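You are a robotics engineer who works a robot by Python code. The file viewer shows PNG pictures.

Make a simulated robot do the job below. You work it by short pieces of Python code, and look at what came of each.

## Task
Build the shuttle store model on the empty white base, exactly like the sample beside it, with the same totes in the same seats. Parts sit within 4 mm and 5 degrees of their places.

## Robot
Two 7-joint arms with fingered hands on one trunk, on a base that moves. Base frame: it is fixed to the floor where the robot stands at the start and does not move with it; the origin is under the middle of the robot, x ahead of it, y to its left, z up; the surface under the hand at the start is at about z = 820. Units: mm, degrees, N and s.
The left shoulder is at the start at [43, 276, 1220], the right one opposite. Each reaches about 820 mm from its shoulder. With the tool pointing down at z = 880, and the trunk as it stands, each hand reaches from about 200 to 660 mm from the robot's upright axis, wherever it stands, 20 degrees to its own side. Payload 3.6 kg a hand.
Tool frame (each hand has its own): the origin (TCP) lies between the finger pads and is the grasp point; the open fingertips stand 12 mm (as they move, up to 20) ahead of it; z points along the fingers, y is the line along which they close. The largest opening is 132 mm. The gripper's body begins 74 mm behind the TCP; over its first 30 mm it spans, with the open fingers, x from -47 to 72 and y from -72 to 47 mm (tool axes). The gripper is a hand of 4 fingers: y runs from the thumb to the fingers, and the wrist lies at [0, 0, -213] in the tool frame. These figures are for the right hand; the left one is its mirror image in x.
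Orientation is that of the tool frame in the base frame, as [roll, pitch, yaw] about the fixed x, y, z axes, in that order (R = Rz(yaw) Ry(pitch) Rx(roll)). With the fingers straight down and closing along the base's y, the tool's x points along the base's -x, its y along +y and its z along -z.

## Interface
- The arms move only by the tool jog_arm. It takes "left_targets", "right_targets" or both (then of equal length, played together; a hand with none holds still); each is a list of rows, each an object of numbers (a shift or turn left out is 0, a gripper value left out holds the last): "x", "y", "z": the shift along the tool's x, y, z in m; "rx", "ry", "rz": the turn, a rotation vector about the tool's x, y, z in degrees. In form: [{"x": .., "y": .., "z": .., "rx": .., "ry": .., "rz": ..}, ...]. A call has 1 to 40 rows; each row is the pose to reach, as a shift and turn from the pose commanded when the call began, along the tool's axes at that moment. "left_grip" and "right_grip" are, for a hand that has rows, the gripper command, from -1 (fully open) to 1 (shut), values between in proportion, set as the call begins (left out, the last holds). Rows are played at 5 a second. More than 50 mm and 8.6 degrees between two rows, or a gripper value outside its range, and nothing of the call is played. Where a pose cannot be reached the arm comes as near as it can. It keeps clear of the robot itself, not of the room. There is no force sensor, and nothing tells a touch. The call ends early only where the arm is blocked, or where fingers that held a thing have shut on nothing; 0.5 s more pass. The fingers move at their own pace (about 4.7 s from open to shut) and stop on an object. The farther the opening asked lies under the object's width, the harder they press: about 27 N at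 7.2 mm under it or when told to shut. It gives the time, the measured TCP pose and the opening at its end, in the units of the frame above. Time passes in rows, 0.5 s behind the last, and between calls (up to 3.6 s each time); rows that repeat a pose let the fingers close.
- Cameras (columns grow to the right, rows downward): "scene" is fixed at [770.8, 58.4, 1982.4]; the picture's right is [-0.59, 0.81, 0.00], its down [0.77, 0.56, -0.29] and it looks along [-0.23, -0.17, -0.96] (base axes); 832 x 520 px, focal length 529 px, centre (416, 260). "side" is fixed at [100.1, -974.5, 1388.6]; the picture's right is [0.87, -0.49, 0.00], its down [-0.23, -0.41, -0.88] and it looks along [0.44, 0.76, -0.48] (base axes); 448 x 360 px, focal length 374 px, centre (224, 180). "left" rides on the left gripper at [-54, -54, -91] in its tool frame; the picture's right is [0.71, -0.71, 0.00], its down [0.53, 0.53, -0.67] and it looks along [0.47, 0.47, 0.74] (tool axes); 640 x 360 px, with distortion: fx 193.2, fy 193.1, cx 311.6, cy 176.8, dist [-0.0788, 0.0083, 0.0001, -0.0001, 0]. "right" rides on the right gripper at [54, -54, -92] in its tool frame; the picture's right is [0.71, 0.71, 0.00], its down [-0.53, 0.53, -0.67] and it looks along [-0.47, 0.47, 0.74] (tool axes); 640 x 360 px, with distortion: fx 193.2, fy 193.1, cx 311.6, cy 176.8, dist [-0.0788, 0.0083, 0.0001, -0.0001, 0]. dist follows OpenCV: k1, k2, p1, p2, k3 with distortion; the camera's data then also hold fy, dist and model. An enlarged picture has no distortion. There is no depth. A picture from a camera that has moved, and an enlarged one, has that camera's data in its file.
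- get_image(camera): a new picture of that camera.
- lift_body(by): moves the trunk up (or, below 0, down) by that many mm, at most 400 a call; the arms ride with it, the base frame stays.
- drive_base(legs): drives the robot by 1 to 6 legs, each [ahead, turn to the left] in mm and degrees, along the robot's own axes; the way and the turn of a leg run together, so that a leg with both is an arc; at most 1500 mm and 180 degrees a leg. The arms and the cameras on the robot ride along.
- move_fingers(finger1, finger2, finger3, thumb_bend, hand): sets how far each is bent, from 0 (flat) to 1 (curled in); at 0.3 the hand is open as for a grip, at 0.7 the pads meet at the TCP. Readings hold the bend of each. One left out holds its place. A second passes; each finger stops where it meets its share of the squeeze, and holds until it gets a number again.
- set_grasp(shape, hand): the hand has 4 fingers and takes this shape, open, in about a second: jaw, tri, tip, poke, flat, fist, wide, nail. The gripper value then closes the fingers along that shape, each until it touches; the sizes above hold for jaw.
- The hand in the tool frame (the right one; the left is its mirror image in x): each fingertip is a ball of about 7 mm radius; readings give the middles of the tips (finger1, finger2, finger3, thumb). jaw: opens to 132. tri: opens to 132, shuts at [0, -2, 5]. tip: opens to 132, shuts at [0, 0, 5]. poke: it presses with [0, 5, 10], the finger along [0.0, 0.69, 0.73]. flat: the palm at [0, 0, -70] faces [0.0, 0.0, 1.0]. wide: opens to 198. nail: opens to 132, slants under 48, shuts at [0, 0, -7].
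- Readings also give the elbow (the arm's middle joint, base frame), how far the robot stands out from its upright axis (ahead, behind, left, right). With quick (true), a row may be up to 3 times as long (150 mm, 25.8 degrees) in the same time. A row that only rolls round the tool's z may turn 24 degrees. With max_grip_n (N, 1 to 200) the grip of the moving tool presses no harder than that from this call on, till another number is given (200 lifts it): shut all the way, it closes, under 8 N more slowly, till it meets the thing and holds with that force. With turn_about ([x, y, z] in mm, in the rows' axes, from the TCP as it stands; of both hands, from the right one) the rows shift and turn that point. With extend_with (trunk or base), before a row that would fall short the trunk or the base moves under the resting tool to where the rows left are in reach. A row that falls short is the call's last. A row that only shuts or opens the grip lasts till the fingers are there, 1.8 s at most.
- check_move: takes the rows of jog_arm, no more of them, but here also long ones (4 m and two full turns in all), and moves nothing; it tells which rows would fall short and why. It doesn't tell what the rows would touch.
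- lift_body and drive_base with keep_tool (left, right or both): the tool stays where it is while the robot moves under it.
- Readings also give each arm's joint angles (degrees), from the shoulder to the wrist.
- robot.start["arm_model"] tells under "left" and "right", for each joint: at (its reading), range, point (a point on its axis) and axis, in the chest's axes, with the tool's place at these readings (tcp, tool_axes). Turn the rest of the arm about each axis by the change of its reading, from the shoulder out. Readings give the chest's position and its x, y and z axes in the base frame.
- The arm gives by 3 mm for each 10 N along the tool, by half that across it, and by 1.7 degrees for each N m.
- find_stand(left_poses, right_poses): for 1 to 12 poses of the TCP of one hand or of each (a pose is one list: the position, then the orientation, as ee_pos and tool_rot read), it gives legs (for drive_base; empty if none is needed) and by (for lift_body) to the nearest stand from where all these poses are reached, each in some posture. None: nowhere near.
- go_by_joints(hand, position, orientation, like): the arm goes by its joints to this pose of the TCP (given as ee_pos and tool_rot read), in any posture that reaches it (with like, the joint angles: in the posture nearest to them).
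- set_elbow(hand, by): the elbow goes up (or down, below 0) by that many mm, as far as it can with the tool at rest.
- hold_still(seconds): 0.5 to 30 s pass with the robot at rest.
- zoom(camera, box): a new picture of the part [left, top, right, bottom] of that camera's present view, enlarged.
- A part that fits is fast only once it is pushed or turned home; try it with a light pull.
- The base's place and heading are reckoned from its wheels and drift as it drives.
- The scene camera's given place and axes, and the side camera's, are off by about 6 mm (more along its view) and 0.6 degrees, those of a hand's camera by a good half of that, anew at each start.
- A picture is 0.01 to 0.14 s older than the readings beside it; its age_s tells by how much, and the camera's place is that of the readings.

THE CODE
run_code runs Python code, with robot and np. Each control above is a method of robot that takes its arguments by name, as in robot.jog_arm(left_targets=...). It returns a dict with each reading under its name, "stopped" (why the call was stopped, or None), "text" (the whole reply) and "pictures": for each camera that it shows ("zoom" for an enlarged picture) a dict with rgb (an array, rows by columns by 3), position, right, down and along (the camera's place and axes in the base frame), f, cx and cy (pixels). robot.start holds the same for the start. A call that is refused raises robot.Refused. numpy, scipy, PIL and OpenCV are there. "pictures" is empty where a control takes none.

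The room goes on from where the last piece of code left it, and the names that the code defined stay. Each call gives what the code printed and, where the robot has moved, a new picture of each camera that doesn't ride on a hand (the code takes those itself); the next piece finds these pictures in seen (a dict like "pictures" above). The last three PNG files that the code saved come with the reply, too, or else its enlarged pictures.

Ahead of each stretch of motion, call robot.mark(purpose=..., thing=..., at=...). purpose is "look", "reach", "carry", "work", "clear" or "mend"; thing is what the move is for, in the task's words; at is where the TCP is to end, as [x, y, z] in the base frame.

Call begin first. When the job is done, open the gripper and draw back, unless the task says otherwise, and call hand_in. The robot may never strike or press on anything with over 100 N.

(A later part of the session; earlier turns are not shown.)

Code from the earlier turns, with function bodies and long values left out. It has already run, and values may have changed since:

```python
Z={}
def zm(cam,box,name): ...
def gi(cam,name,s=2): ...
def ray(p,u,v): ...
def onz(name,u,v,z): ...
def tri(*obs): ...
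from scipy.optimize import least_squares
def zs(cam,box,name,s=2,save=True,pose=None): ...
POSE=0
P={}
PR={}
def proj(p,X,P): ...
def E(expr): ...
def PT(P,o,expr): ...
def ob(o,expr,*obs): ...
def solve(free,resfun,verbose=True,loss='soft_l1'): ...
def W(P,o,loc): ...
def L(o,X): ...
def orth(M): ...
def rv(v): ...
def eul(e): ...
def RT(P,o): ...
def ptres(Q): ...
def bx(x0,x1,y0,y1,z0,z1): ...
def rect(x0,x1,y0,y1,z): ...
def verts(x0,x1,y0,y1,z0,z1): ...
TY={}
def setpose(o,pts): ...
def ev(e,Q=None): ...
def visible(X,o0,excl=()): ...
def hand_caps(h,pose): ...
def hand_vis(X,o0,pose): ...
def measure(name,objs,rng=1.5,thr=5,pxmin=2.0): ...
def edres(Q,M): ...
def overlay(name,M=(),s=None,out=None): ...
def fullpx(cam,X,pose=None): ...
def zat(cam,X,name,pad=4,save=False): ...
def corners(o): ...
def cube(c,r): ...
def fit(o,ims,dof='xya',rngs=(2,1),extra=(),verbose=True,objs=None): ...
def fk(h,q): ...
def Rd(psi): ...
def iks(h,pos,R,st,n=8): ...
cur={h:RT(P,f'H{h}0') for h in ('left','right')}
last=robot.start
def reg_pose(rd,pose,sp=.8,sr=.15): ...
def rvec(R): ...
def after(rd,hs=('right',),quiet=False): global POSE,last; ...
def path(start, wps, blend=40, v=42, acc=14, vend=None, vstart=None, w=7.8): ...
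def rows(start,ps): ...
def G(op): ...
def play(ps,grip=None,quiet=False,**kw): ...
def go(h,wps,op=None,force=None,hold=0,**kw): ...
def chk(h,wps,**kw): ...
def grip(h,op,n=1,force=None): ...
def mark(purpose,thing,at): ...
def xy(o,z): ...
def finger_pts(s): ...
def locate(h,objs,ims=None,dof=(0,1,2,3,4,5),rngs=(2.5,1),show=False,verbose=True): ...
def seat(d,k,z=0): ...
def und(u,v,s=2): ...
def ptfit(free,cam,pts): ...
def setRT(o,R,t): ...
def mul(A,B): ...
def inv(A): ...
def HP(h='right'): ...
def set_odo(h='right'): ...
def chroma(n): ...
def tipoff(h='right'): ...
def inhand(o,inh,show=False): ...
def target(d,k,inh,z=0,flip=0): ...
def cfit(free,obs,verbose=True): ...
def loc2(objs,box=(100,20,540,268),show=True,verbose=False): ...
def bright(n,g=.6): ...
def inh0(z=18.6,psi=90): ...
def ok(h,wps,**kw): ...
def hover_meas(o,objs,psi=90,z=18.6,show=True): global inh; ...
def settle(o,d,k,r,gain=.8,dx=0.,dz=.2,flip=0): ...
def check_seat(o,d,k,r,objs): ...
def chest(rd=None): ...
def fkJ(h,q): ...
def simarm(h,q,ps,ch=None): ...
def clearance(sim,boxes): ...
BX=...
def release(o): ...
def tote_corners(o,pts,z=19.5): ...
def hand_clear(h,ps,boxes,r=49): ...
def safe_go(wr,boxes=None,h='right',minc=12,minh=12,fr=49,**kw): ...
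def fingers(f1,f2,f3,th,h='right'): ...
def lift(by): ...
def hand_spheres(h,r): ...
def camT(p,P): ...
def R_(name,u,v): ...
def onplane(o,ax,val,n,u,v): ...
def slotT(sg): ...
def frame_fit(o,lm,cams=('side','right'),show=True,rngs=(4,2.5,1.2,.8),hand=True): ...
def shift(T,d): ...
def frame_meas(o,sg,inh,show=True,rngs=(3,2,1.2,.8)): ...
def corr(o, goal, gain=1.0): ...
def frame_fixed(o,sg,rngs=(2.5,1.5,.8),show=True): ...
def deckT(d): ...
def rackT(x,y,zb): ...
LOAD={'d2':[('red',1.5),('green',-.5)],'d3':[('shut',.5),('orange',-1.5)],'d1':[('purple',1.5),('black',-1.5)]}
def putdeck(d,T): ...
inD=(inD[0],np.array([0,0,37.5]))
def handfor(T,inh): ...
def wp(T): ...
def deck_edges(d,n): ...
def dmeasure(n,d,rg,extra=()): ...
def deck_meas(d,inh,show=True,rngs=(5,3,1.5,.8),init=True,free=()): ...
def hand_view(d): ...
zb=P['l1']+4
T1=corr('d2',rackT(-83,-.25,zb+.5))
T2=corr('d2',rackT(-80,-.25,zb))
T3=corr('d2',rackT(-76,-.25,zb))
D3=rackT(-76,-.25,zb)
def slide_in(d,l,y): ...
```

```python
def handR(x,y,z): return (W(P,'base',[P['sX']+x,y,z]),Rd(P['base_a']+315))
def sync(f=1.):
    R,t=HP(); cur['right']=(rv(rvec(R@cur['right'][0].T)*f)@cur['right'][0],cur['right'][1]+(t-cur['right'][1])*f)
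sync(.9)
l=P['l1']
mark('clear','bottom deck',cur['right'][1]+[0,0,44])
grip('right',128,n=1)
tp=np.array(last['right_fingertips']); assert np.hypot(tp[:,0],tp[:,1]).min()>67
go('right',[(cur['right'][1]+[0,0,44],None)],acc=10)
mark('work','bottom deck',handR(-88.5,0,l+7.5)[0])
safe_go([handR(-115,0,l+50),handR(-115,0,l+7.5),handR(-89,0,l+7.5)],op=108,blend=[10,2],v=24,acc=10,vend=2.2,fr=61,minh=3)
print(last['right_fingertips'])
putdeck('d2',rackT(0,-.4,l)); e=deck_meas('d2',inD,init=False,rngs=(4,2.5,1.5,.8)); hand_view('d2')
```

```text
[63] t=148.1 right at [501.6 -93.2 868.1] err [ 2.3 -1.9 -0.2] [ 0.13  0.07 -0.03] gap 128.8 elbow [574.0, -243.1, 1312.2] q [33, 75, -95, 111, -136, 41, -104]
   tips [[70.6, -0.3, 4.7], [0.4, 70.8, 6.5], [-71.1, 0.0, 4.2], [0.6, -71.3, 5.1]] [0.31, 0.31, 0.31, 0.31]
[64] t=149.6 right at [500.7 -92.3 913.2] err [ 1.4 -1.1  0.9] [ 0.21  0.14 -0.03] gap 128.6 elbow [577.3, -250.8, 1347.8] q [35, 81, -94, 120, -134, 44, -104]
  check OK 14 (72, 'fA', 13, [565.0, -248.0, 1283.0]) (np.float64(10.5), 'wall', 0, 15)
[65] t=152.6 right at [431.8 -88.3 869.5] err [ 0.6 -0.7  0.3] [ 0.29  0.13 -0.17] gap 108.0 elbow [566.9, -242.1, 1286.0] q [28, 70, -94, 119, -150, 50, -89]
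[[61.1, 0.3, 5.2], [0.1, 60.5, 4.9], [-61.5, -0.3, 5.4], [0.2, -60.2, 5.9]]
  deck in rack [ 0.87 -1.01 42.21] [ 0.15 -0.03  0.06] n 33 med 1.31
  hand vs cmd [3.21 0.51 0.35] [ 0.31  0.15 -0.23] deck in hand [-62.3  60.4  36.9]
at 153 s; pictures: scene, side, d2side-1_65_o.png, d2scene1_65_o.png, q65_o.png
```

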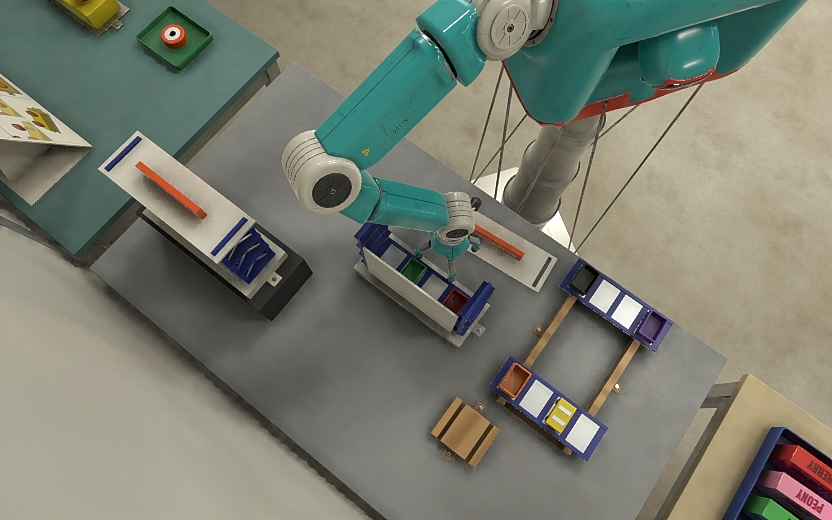

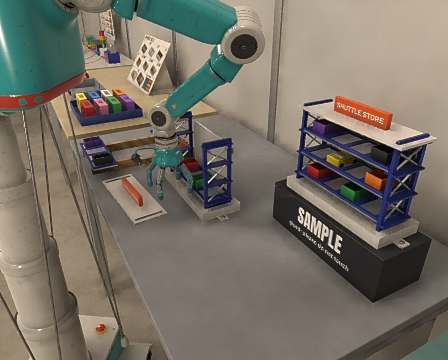

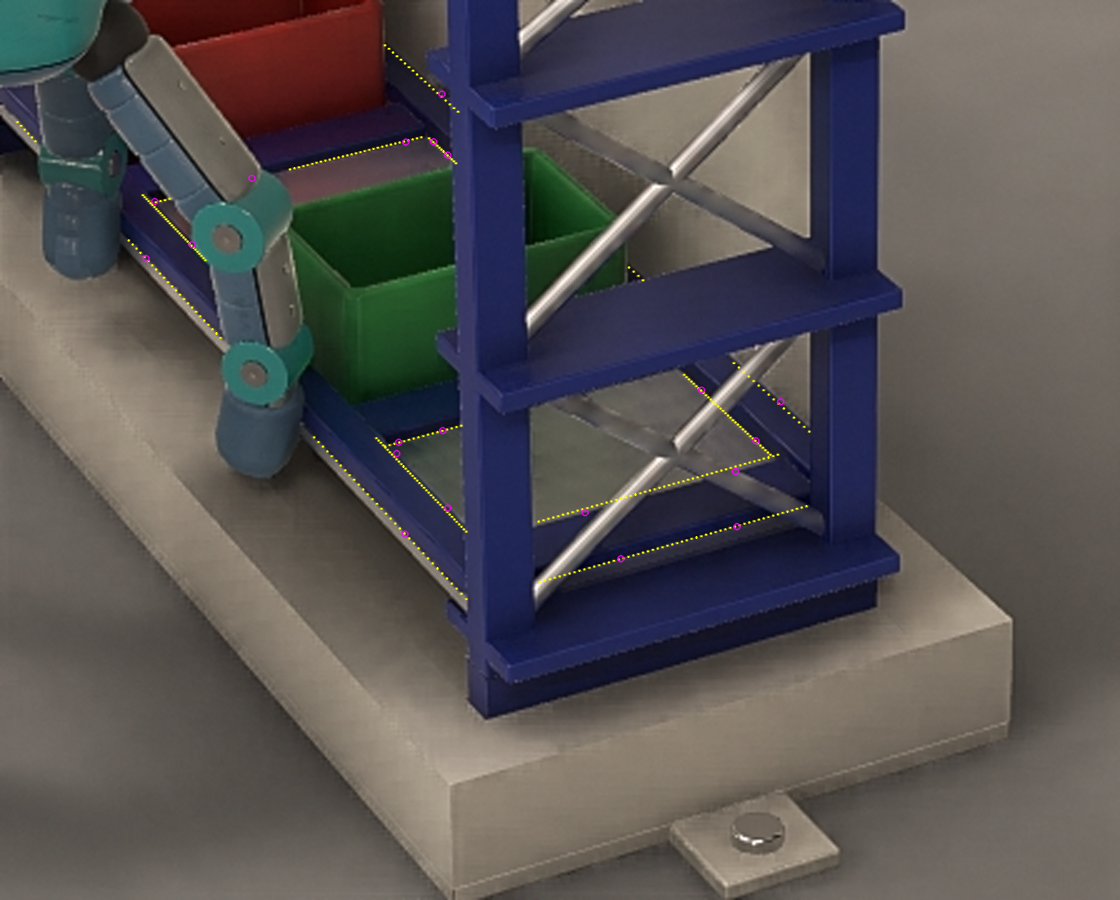

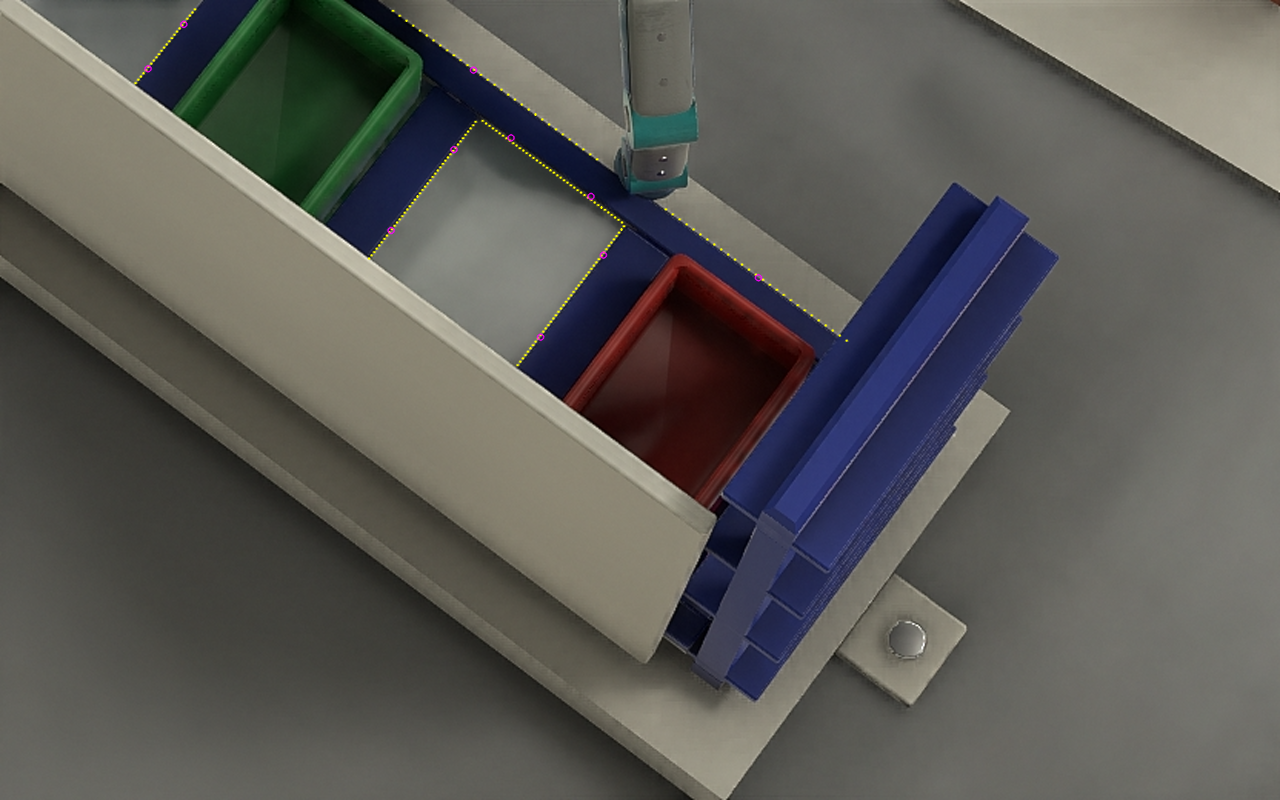

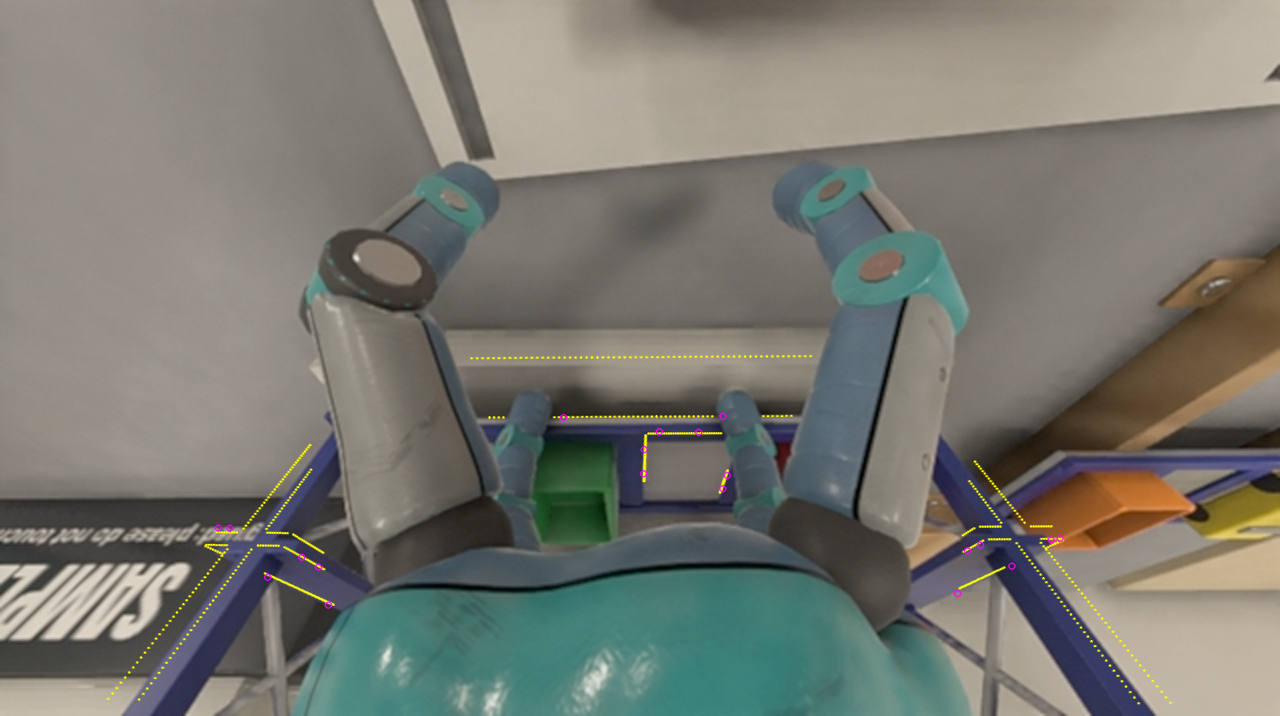

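```python
TD=deckT('d3')
wr=[handR(-116,0,l+14),handR(-116,265,l+62),(TD[1]+[0,0,70],TD[0])]
print(ok('right',wr+[wp(TD)],blend=[12,70,30]))
mark('reach','middle deck',TD[1])
safe_go(wr,blend=[12,70],vstart=10,fr=63,minh=10)
for o,sg in (('fA',-1),('fB',1)): frame_fixed(o,sg,rngs=(4,2.5,1.5,.8),show=False)
e=deck_meas('d2',inD,init=False,rngs=(2.5,1.5,.8),show=False)
print(ok('right',[wp(TD)]))
```

```text
(row 15: the arm is stretched; short by 8.0 mm and 0.0 degrees; the last pose is in reach with the trunk moved
  check OK 15 (54, 'fB', 4, [565.0, -178.0, 1260.0]) (np.float64(19.4), 'fB', 6, 15)
[66] t=156.0 right at [585.3 265.4 927.9] err [ 5.9 -2.8  0.4] [ 0.22  0.21 -0.14] gap 108.1 elbow [506.1, 22.2, 1272.6] q [60, 30, -76, 44, -99, 64, -143]
fA_x=517.19(0.09) fA_y=-214.82(0.12) fA_z=820.26(0.05) fA_r=-0.36(0.04) fA_p=0.14(0.04) fA_a=-1.50(0.07)
  n 63 rms 1.1 med 0.59
  vs slot [0.14 0.04 0.04] [-0.36  0.14 -0.05]
fB_x=522.76(0.13) fB_y=35.16(0.17) fB_z=820.30(0.06) fB_r=0.48(0.05) fB_p=0.04(0.05) fB_a=-1.67(0.12)
  n 39 rms 1.44 med 0.56
  vs slot [-0.59  0.12  0.08] [ 0.48  0.04 -0.22]
  deck in rack [ 0.97 -1.02 42.17] [ 0.15 -0.03  0.03] n 36 med 1.37
(row 4: the arm is stretched; short by 13.0 mm and 0.0 degrees; the last pose is in reach with the trunk moved
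at 156 s; pictures: scene, side, 412_zoom.png, 413_zoom.png, 414_zoom.png
```

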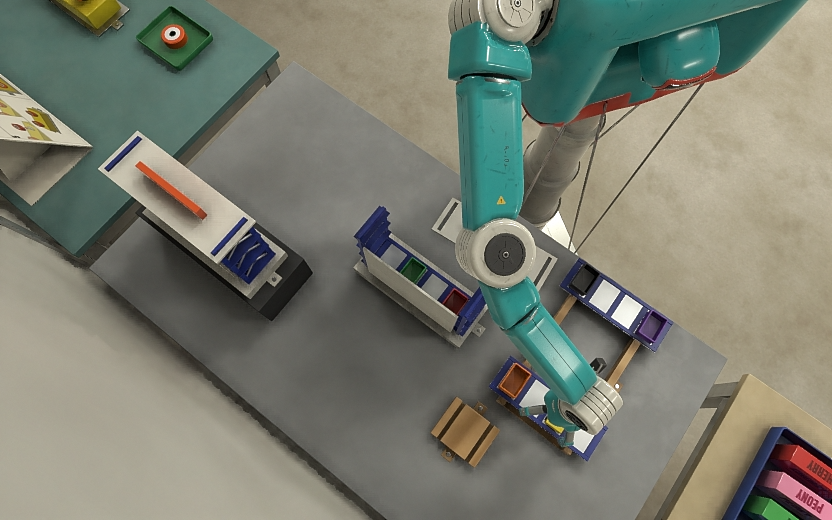

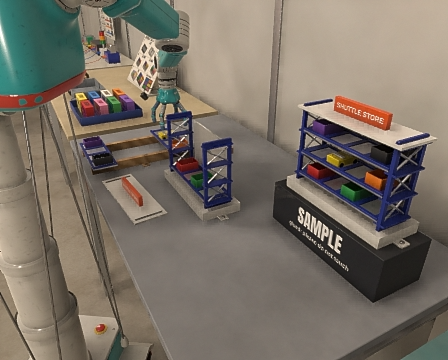

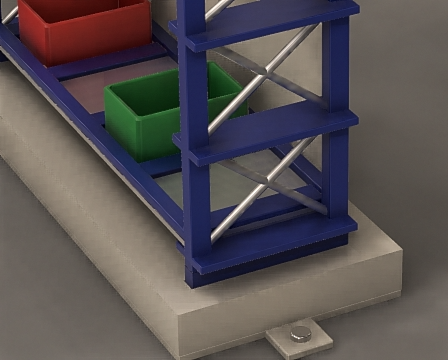

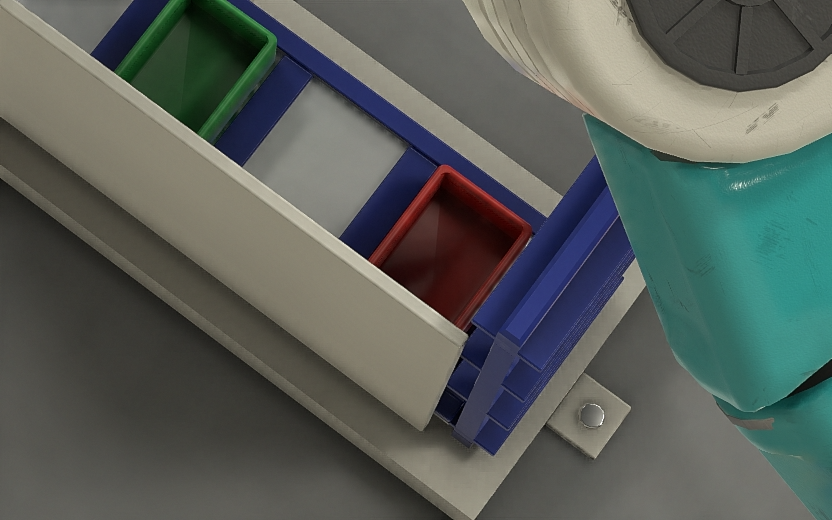

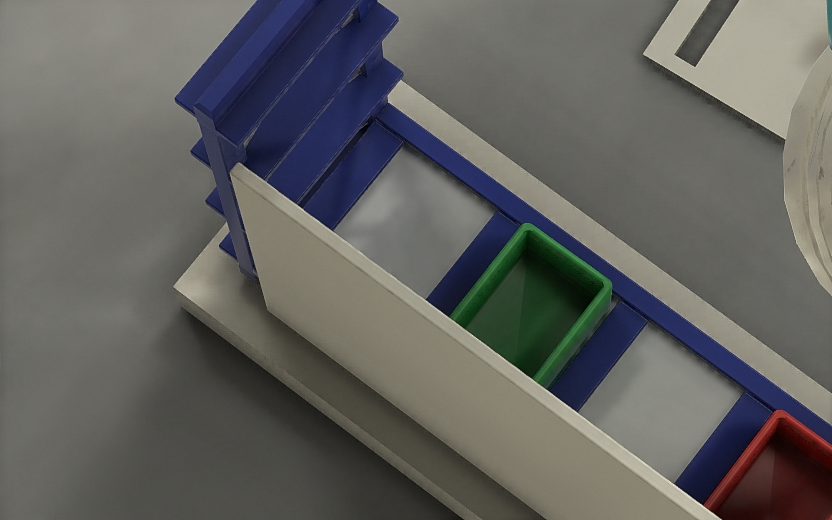

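```python
import inspect,dis
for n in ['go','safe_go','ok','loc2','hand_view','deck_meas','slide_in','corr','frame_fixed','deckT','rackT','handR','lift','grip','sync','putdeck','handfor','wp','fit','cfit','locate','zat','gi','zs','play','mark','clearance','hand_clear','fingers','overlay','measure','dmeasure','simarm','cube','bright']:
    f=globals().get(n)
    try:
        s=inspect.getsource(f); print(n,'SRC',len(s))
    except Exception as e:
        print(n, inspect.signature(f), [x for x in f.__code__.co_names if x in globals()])
print(cur['right'])
print({k:round(float(v),2) for k,v in P.items() if not k.startswith('H')})
print(inD)
print(BX)
```

```text
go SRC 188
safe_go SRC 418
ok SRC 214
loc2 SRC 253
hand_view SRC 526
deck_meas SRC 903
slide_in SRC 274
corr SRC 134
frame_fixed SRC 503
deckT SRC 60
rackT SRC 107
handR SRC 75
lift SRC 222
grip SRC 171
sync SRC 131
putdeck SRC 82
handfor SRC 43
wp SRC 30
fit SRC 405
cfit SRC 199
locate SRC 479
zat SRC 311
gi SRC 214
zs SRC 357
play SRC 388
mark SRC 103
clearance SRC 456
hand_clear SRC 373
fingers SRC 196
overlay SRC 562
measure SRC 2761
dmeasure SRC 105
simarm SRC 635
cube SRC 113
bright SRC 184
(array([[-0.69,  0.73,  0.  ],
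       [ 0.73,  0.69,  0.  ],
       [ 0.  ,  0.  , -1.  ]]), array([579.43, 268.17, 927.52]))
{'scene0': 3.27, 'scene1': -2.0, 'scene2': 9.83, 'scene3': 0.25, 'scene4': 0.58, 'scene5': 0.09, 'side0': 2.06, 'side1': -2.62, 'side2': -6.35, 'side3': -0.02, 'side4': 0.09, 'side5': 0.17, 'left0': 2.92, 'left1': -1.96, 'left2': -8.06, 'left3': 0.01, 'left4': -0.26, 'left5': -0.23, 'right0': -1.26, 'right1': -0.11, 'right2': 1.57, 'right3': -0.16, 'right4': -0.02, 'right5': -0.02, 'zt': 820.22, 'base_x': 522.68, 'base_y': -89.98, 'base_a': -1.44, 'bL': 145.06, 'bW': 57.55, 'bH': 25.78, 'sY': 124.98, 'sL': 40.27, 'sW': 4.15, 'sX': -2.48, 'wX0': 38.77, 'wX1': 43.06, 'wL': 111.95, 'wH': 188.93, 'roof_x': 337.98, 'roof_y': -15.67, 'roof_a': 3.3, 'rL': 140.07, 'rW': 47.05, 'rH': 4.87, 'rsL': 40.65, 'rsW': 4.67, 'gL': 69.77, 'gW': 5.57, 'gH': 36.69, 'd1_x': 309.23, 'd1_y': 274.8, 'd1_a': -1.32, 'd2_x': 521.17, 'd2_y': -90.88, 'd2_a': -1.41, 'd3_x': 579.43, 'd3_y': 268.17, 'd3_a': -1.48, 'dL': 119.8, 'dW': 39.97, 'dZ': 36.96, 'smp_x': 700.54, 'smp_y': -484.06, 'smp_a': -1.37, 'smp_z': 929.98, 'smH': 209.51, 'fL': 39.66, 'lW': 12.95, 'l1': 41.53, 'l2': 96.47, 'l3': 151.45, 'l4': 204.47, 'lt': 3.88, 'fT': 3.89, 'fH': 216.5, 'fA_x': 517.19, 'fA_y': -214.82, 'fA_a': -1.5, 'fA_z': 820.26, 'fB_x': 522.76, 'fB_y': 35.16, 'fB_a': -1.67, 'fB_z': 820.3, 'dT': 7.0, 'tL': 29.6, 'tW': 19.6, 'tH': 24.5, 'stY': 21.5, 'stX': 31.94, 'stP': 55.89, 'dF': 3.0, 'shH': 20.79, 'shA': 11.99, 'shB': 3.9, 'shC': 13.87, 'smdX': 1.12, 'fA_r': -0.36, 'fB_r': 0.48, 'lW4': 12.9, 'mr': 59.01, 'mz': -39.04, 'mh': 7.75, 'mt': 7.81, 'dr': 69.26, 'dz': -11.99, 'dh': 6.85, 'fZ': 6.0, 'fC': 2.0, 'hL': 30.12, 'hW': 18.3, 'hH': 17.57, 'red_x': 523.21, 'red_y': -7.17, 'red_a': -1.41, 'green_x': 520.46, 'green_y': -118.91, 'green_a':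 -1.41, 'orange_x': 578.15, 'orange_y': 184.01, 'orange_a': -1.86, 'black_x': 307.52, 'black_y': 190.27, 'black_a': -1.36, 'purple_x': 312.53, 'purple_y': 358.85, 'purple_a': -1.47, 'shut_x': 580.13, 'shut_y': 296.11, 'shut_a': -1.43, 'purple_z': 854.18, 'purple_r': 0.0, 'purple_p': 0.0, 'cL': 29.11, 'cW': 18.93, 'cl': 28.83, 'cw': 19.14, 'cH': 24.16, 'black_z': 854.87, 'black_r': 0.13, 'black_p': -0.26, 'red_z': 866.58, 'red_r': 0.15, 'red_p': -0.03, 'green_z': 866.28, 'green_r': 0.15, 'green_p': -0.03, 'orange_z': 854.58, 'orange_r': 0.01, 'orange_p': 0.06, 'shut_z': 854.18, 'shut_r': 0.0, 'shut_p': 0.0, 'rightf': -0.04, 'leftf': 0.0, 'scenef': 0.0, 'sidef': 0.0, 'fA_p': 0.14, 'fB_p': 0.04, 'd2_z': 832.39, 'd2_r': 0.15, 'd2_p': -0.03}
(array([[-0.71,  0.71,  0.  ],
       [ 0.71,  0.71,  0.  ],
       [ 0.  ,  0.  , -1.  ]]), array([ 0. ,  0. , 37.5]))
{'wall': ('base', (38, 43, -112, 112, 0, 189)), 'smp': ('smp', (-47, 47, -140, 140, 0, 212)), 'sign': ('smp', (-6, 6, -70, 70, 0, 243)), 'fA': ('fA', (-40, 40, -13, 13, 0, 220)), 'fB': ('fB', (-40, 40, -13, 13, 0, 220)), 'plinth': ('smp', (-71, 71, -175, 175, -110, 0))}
at 156 s; pictures: none, as the robot has not moved
```

```python
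a=gi('scene','sc.png',1.5); b=gi('side','sd.png',2.5); c=gi('right','rh.png',2)
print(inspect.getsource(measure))
```

```text
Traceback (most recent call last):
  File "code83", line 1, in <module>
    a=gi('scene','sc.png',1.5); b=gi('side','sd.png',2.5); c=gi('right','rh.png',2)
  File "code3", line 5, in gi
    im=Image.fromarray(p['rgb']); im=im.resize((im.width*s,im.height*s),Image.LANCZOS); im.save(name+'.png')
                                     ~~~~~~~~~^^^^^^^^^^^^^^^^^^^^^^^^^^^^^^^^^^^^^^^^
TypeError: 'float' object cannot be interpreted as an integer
at 156 s; pictures: none, as the robot has not moved
```

```python
a=gi('scene','sc',2); b=gi('side','sd',3); c=gi('right','rh',2)
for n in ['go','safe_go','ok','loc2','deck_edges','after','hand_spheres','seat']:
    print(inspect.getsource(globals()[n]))
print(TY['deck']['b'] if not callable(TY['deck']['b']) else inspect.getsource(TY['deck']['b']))
print(TY['frame']['b'] if 'frame' in TY else TY.keys())
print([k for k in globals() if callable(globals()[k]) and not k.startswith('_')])
```

```text
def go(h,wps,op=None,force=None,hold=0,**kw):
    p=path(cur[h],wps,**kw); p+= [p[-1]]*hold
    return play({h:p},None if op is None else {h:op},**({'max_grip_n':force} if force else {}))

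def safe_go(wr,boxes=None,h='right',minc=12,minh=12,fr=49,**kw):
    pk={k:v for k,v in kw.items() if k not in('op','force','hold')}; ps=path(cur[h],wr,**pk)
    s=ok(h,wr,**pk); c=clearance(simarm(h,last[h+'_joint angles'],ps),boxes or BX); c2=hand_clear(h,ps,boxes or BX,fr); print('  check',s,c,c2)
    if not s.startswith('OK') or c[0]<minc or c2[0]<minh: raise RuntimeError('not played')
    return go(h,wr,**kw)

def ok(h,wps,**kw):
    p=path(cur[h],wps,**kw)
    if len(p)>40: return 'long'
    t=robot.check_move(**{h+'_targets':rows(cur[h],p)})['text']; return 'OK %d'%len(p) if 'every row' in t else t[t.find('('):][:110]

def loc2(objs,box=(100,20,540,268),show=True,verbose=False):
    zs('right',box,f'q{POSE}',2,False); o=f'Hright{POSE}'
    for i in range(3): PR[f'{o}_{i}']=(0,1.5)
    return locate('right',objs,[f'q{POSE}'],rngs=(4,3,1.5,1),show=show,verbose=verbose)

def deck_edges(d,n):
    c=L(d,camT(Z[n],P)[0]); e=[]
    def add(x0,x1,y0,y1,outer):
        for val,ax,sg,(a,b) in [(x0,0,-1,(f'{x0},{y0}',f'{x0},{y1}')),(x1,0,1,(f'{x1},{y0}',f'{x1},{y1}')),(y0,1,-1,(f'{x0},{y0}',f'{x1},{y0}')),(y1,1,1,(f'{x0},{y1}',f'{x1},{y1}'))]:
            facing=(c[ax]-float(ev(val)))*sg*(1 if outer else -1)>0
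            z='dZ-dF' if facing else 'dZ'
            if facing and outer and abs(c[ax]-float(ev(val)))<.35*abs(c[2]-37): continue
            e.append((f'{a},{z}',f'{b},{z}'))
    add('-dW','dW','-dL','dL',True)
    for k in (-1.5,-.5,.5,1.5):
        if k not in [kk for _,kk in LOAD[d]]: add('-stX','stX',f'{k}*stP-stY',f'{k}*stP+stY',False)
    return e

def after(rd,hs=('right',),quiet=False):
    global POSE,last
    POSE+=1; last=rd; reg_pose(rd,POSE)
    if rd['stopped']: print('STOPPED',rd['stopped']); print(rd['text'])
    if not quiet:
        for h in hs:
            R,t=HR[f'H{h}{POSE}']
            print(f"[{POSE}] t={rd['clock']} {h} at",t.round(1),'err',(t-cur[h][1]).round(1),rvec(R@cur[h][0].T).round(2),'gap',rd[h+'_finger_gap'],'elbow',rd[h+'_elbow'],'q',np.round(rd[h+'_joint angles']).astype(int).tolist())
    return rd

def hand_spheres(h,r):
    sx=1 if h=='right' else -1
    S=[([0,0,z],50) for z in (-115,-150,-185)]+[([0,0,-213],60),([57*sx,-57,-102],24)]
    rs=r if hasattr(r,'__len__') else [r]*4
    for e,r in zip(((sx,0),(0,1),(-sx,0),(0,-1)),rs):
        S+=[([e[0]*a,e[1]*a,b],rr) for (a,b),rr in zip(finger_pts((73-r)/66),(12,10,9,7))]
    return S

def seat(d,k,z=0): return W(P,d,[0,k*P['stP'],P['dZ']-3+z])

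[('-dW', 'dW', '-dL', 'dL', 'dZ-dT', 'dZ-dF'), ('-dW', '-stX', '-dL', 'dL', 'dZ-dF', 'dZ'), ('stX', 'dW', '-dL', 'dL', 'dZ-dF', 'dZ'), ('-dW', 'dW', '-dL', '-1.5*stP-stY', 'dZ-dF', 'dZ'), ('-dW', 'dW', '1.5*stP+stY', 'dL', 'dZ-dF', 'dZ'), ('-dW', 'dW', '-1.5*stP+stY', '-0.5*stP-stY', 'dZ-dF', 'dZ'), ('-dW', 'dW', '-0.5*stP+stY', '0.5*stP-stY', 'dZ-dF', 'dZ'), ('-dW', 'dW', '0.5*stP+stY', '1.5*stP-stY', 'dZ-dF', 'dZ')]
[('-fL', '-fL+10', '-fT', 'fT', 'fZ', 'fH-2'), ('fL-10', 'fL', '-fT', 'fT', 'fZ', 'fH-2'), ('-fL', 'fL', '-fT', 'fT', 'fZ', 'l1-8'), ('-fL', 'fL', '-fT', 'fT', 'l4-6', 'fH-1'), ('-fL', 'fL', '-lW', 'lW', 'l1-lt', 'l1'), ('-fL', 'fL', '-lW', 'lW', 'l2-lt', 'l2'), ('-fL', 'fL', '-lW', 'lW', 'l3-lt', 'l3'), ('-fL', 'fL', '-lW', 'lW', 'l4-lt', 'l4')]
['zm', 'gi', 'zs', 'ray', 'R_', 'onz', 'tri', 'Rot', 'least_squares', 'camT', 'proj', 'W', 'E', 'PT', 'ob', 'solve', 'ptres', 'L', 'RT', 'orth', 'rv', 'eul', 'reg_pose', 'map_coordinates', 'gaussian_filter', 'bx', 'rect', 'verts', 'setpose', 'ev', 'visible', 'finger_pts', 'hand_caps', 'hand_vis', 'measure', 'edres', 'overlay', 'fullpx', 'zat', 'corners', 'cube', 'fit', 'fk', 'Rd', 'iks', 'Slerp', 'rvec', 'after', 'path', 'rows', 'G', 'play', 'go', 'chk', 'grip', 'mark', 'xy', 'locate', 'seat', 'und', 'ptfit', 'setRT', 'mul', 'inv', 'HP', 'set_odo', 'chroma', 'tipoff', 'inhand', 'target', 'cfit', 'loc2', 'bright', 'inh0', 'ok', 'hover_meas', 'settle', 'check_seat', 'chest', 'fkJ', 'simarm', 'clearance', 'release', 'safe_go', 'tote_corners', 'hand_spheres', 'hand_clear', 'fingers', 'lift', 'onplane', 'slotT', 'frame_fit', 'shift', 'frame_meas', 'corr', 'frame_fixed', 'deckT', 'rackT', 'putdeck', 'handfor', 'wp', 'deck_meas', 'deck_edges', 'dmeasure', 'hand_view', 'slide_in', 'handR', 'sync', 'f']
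at 156 s; pictures: sc.png, sd.png, rh.png
```

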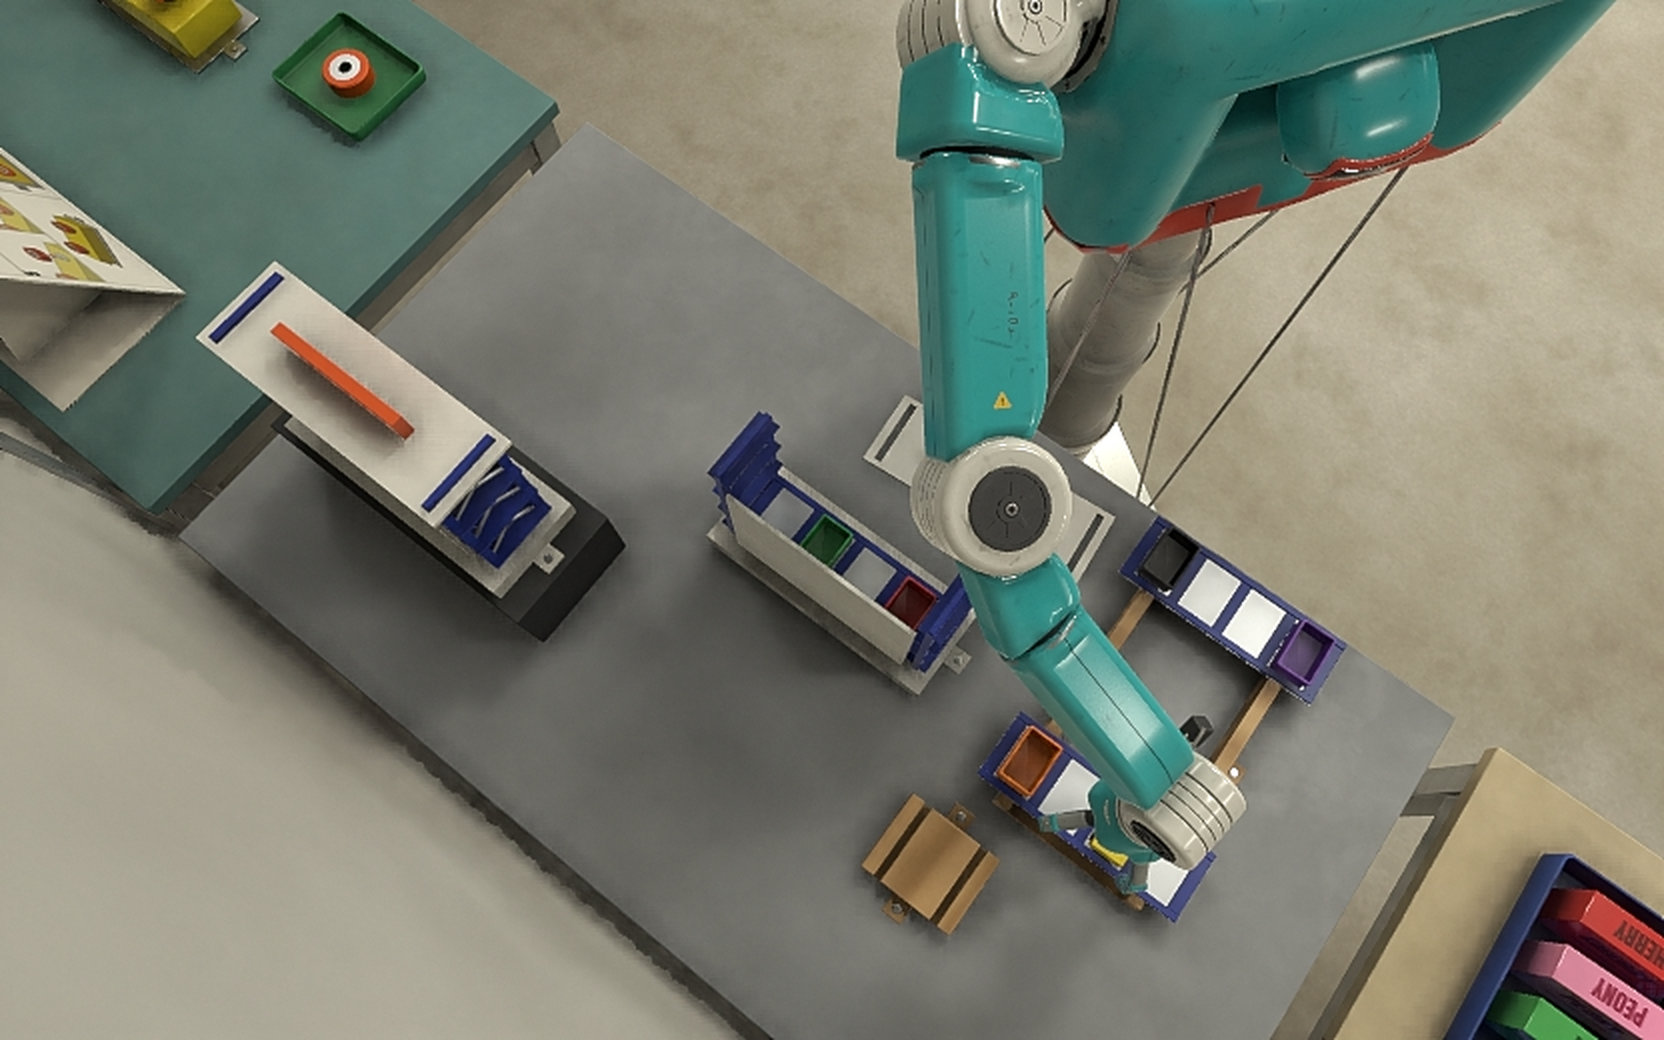

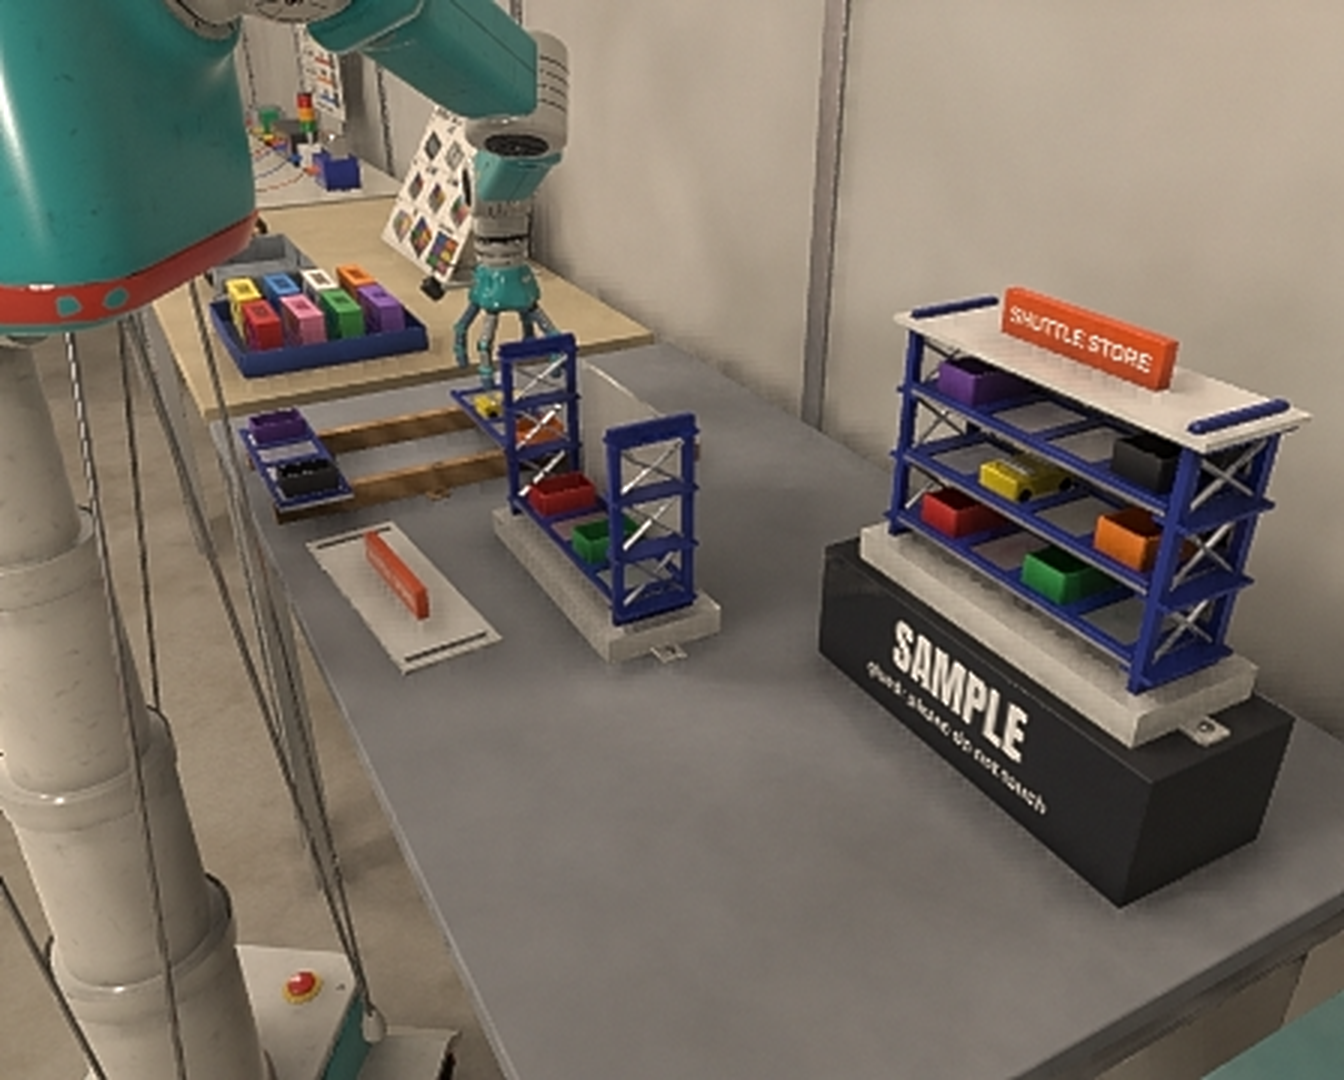

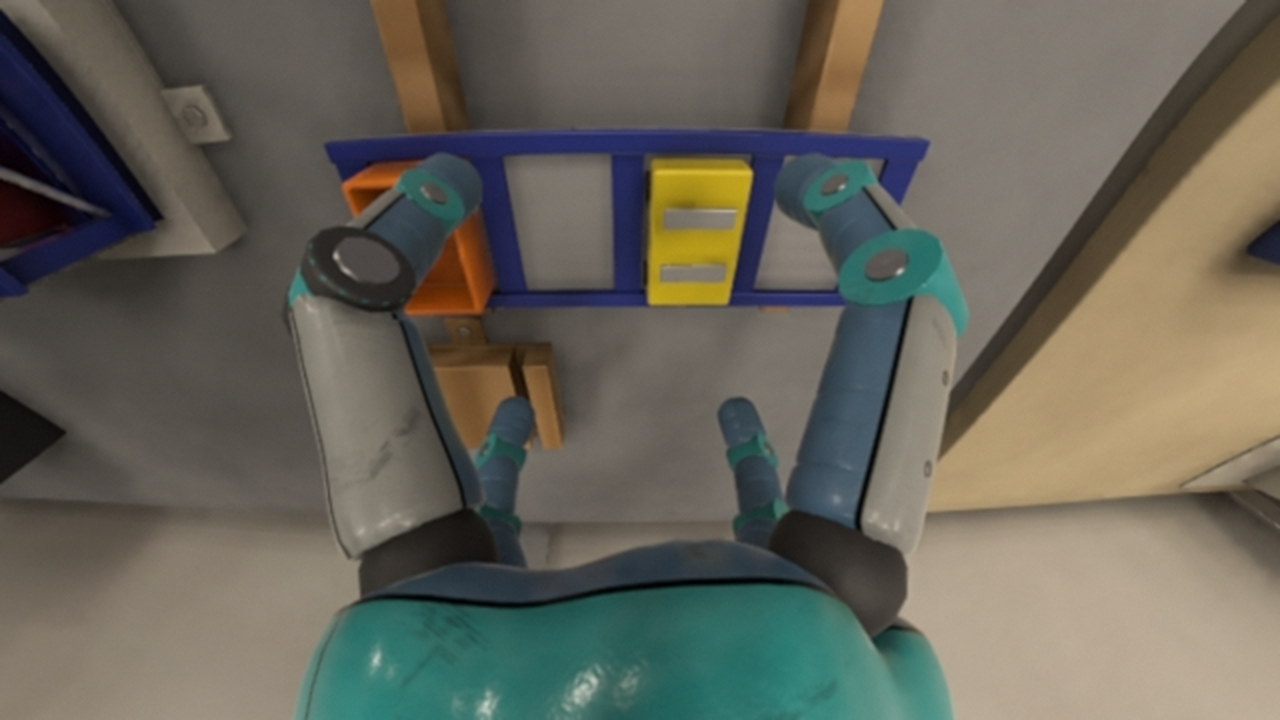

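```python
hand_view('d3')
print(last['text'])
```

```text
hand vs cmd [ 3.26 -0.78  0.37] [ 0.26  0.26 -0.12] deck in hand [  2.1  -1.8 107.7]
clock: 156.0
left_ee_pos: [16.1, 477.8, 1385.5]
left_tool_rot: [-180.0, 0.0, -125.0]
left_finger_gap: 131.9
left_shape: jaw
left_bend: [0.3, 0.3, 0.3, 0.3]
left_fingertips: [[-72.4, -0.1, 5.0], [0.4, 73.2, 5.1], [73.1, 0.2, 5.1], [0.0, -72.9, 5.1]]
left_joint angles: [80.8, 70.6, -43.0, 106.5, -72.1, 115.1, -30.8]
left_elbow: [-244.2, 467.5, 1468.9]
right_ee_pos: [579.7, 273.3, 927.3]
right_tool_rot: [-180.0, -0.3, 133.9]
right_finger_gap: 108.1
right_shape: jaw
right_bend: [0.37, 0.37, 0.37, 0.37]
right_fingertips: [[61.1, 0.3, 5.2], [-0.5, 61.5, 4.9], [-61.5, -0.3, 5.4], [0.2, -60.2, 5.9]]
right_joint angles: [59.6, 29.5, -76.5, 43.6, -99.0, 64.4, -143.4]
right_elbow: [506.1, 22.2, 1272.6]
right joints allow a turn about the tool's z of: [320.0, -30.0]
trunk travel left (down, up): [-669.0, 7.0]
robot x, y, heading: [36.3, -25.3, 54.9]
stands out: [629.0, 258.0, 582.0, 424.0]
chest position: [35.0, -22.8, 1391.6]
chest axes: [[0.5744, 0.8186, -0.0005], [-0.8186, 0.5744, 0.0], [0.0003, 0.0004, 1.0]]
at 156 s; pictures: q66_o.png
```

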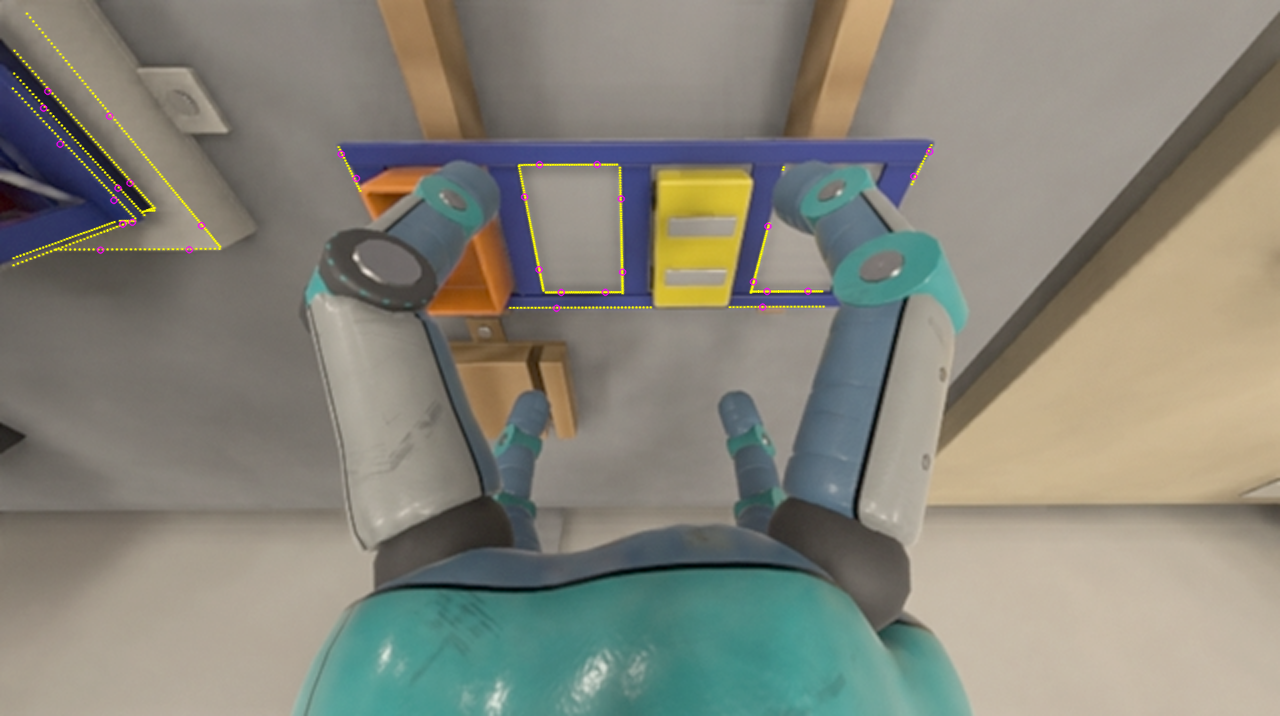

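```python
sync(.9)
TD=deckT('d3'); mark('reach','middle deck with shuttle and orange tote',TD[1])
w=[(TD[1]+[0,0,63],TD[0])]
print(ok('right',w,acc=2))
go('right',w,op=132,acc=2)
lift(-50)
hand_view('d3')
print(last['right_fingertips'])
```

```text
OK 4
[67] t=157.1 right at [580.8 266.3 919.8] err [ 1.4 -1.8 -0.7] [-0.29 -0.13 -0.14] gap 132.1 elbow [503.3, 28.1, 1266.8] q [59, 28, -77, 42, -99, 64, -144]
[68] t=158.3 right at [580.2 267.2 872. ] err [ 0.8 -1.   1.5] [-0.22 -0.21 -0.14] gap 132.1 elbow [507.9, 29.4, 1222.9] q [62, 29, -83, 43, -94, 62, -142]
   chest 1391.6 [35.6, -22.8, 1340.7] [-619.0, 57.0]
  hand vs cmd [-1.16 -0.51  2.15] [-0.13  0.09 -0.16] deck in hand [-0.4  1.3 52.4]
[[73.0, 0.6, 5.1], [0.0, 73.2, 5.4], [-72.7, -0.1, 4.0], [-0.4, -73.5, 4.6]]
at 158 s; pictures: scene, side, q68_o.png
```

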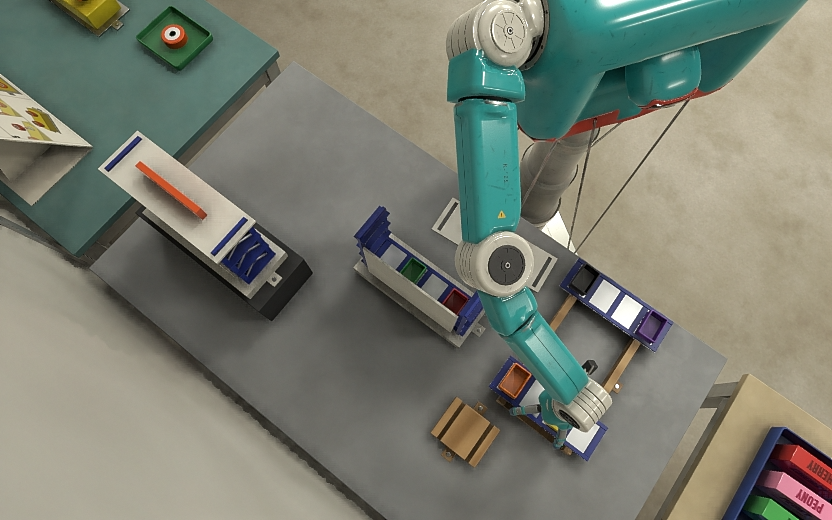

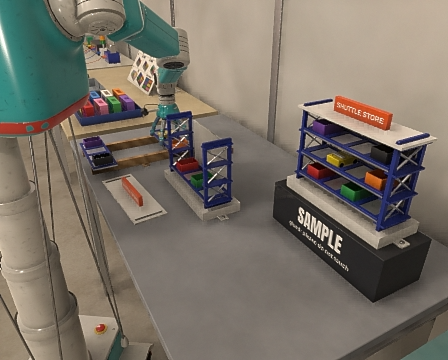

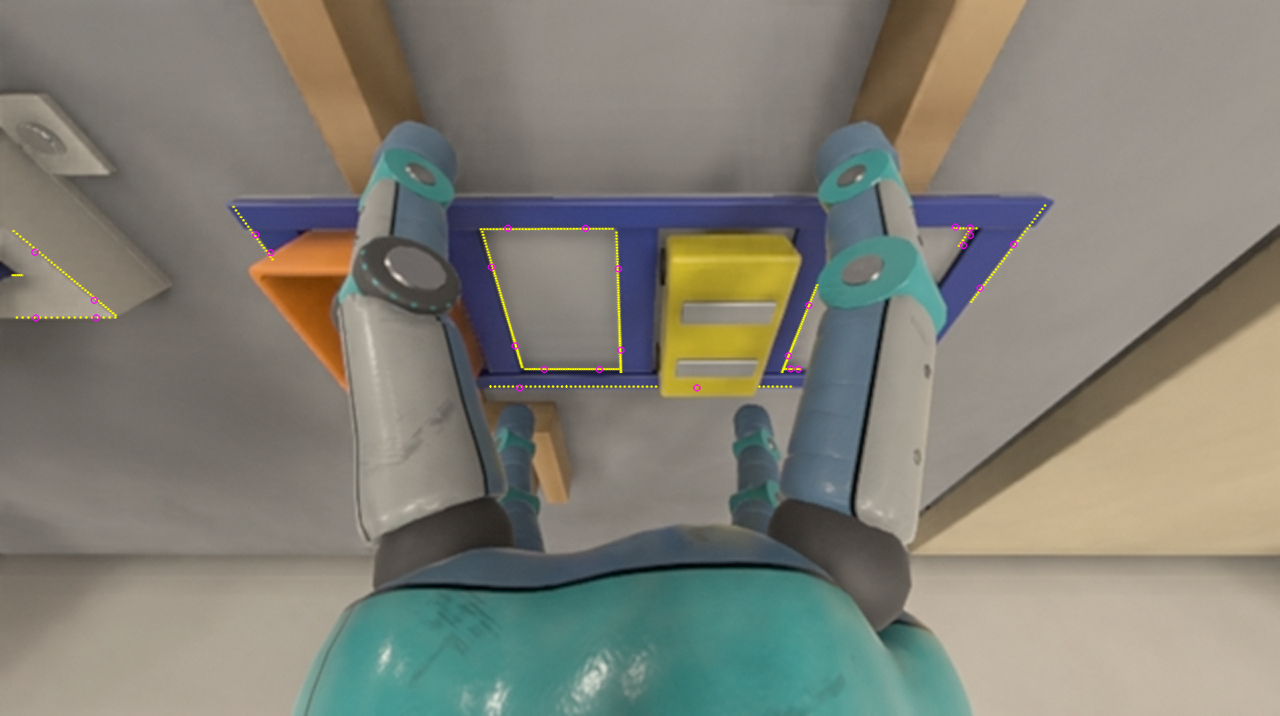

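```python
p=Z['q68']; s=1280/p['rgb'].shape[1]
def bp(n,u,v,z,s):
    p=Z[n]; f=lambda x: proj(p,np.array([[x[0],x[1],z]]),P)[0]-np.array([u,v])/s
    c=camT(p,P)[0]; r=least_squares(f,[P['d3_x']-50,P['d3_y']]); return np.array([*r.x,z])
for u,v in [(318,0),(385,140),(955,0),(897,150)]:
    print(L('d3',bp('q68',u,v,P['zt']+30,s)).round(1))
```

```text
[-82.5 -73.   30. ]
[-54.7 -70.9  30. ]
[-82.1  71.7  30. ]
[-51.9  73.7  30. ]
at 158 s; pictures: none, as the robot has not moved
```

```python
sync(.8)
w=[wp(TD)]; print(ok('right',w,acc=3))
go('right',w,acc=3)
grip('right',90,n=3,force=20)
hand_view('d3')
```

```text
OK 5
[69] t=159.8 right at [581.5 266.6 857.3] err [ 2.1 -1.5 -0.2] [ 0.06 -0.5  -0.04] gap 132.1 elbow [497.5, 33.9, 1212.4] q [60, 26, -83, 38, -94, 61, -145]
[70] t=161.2 right at [581.3 266.5 857.1] err [ 1.9 -1.6 -0.4] [-0.15 -0.42 -0.14] gap 113.2 elbow [493.8, 32.9, 1216.3] q [60, 26, -83, 37, -94, 61, -146]
   tips [[62.4, 0.4, 5.5], [0.4, 59.7, 6.2], [-61.4, -0.1, 6.1], [0.3, -61.1, 6.3]] [0.36, 0.38, 0.37, 0.36]
  hand vs cmd [ 0.08 -0.13 -0.62] [-0.15 -0.05 -0.04] deck in hand [ 0.2  0.1 36.7]
at 161 s; pictures: scene, side, q70_o.png
```

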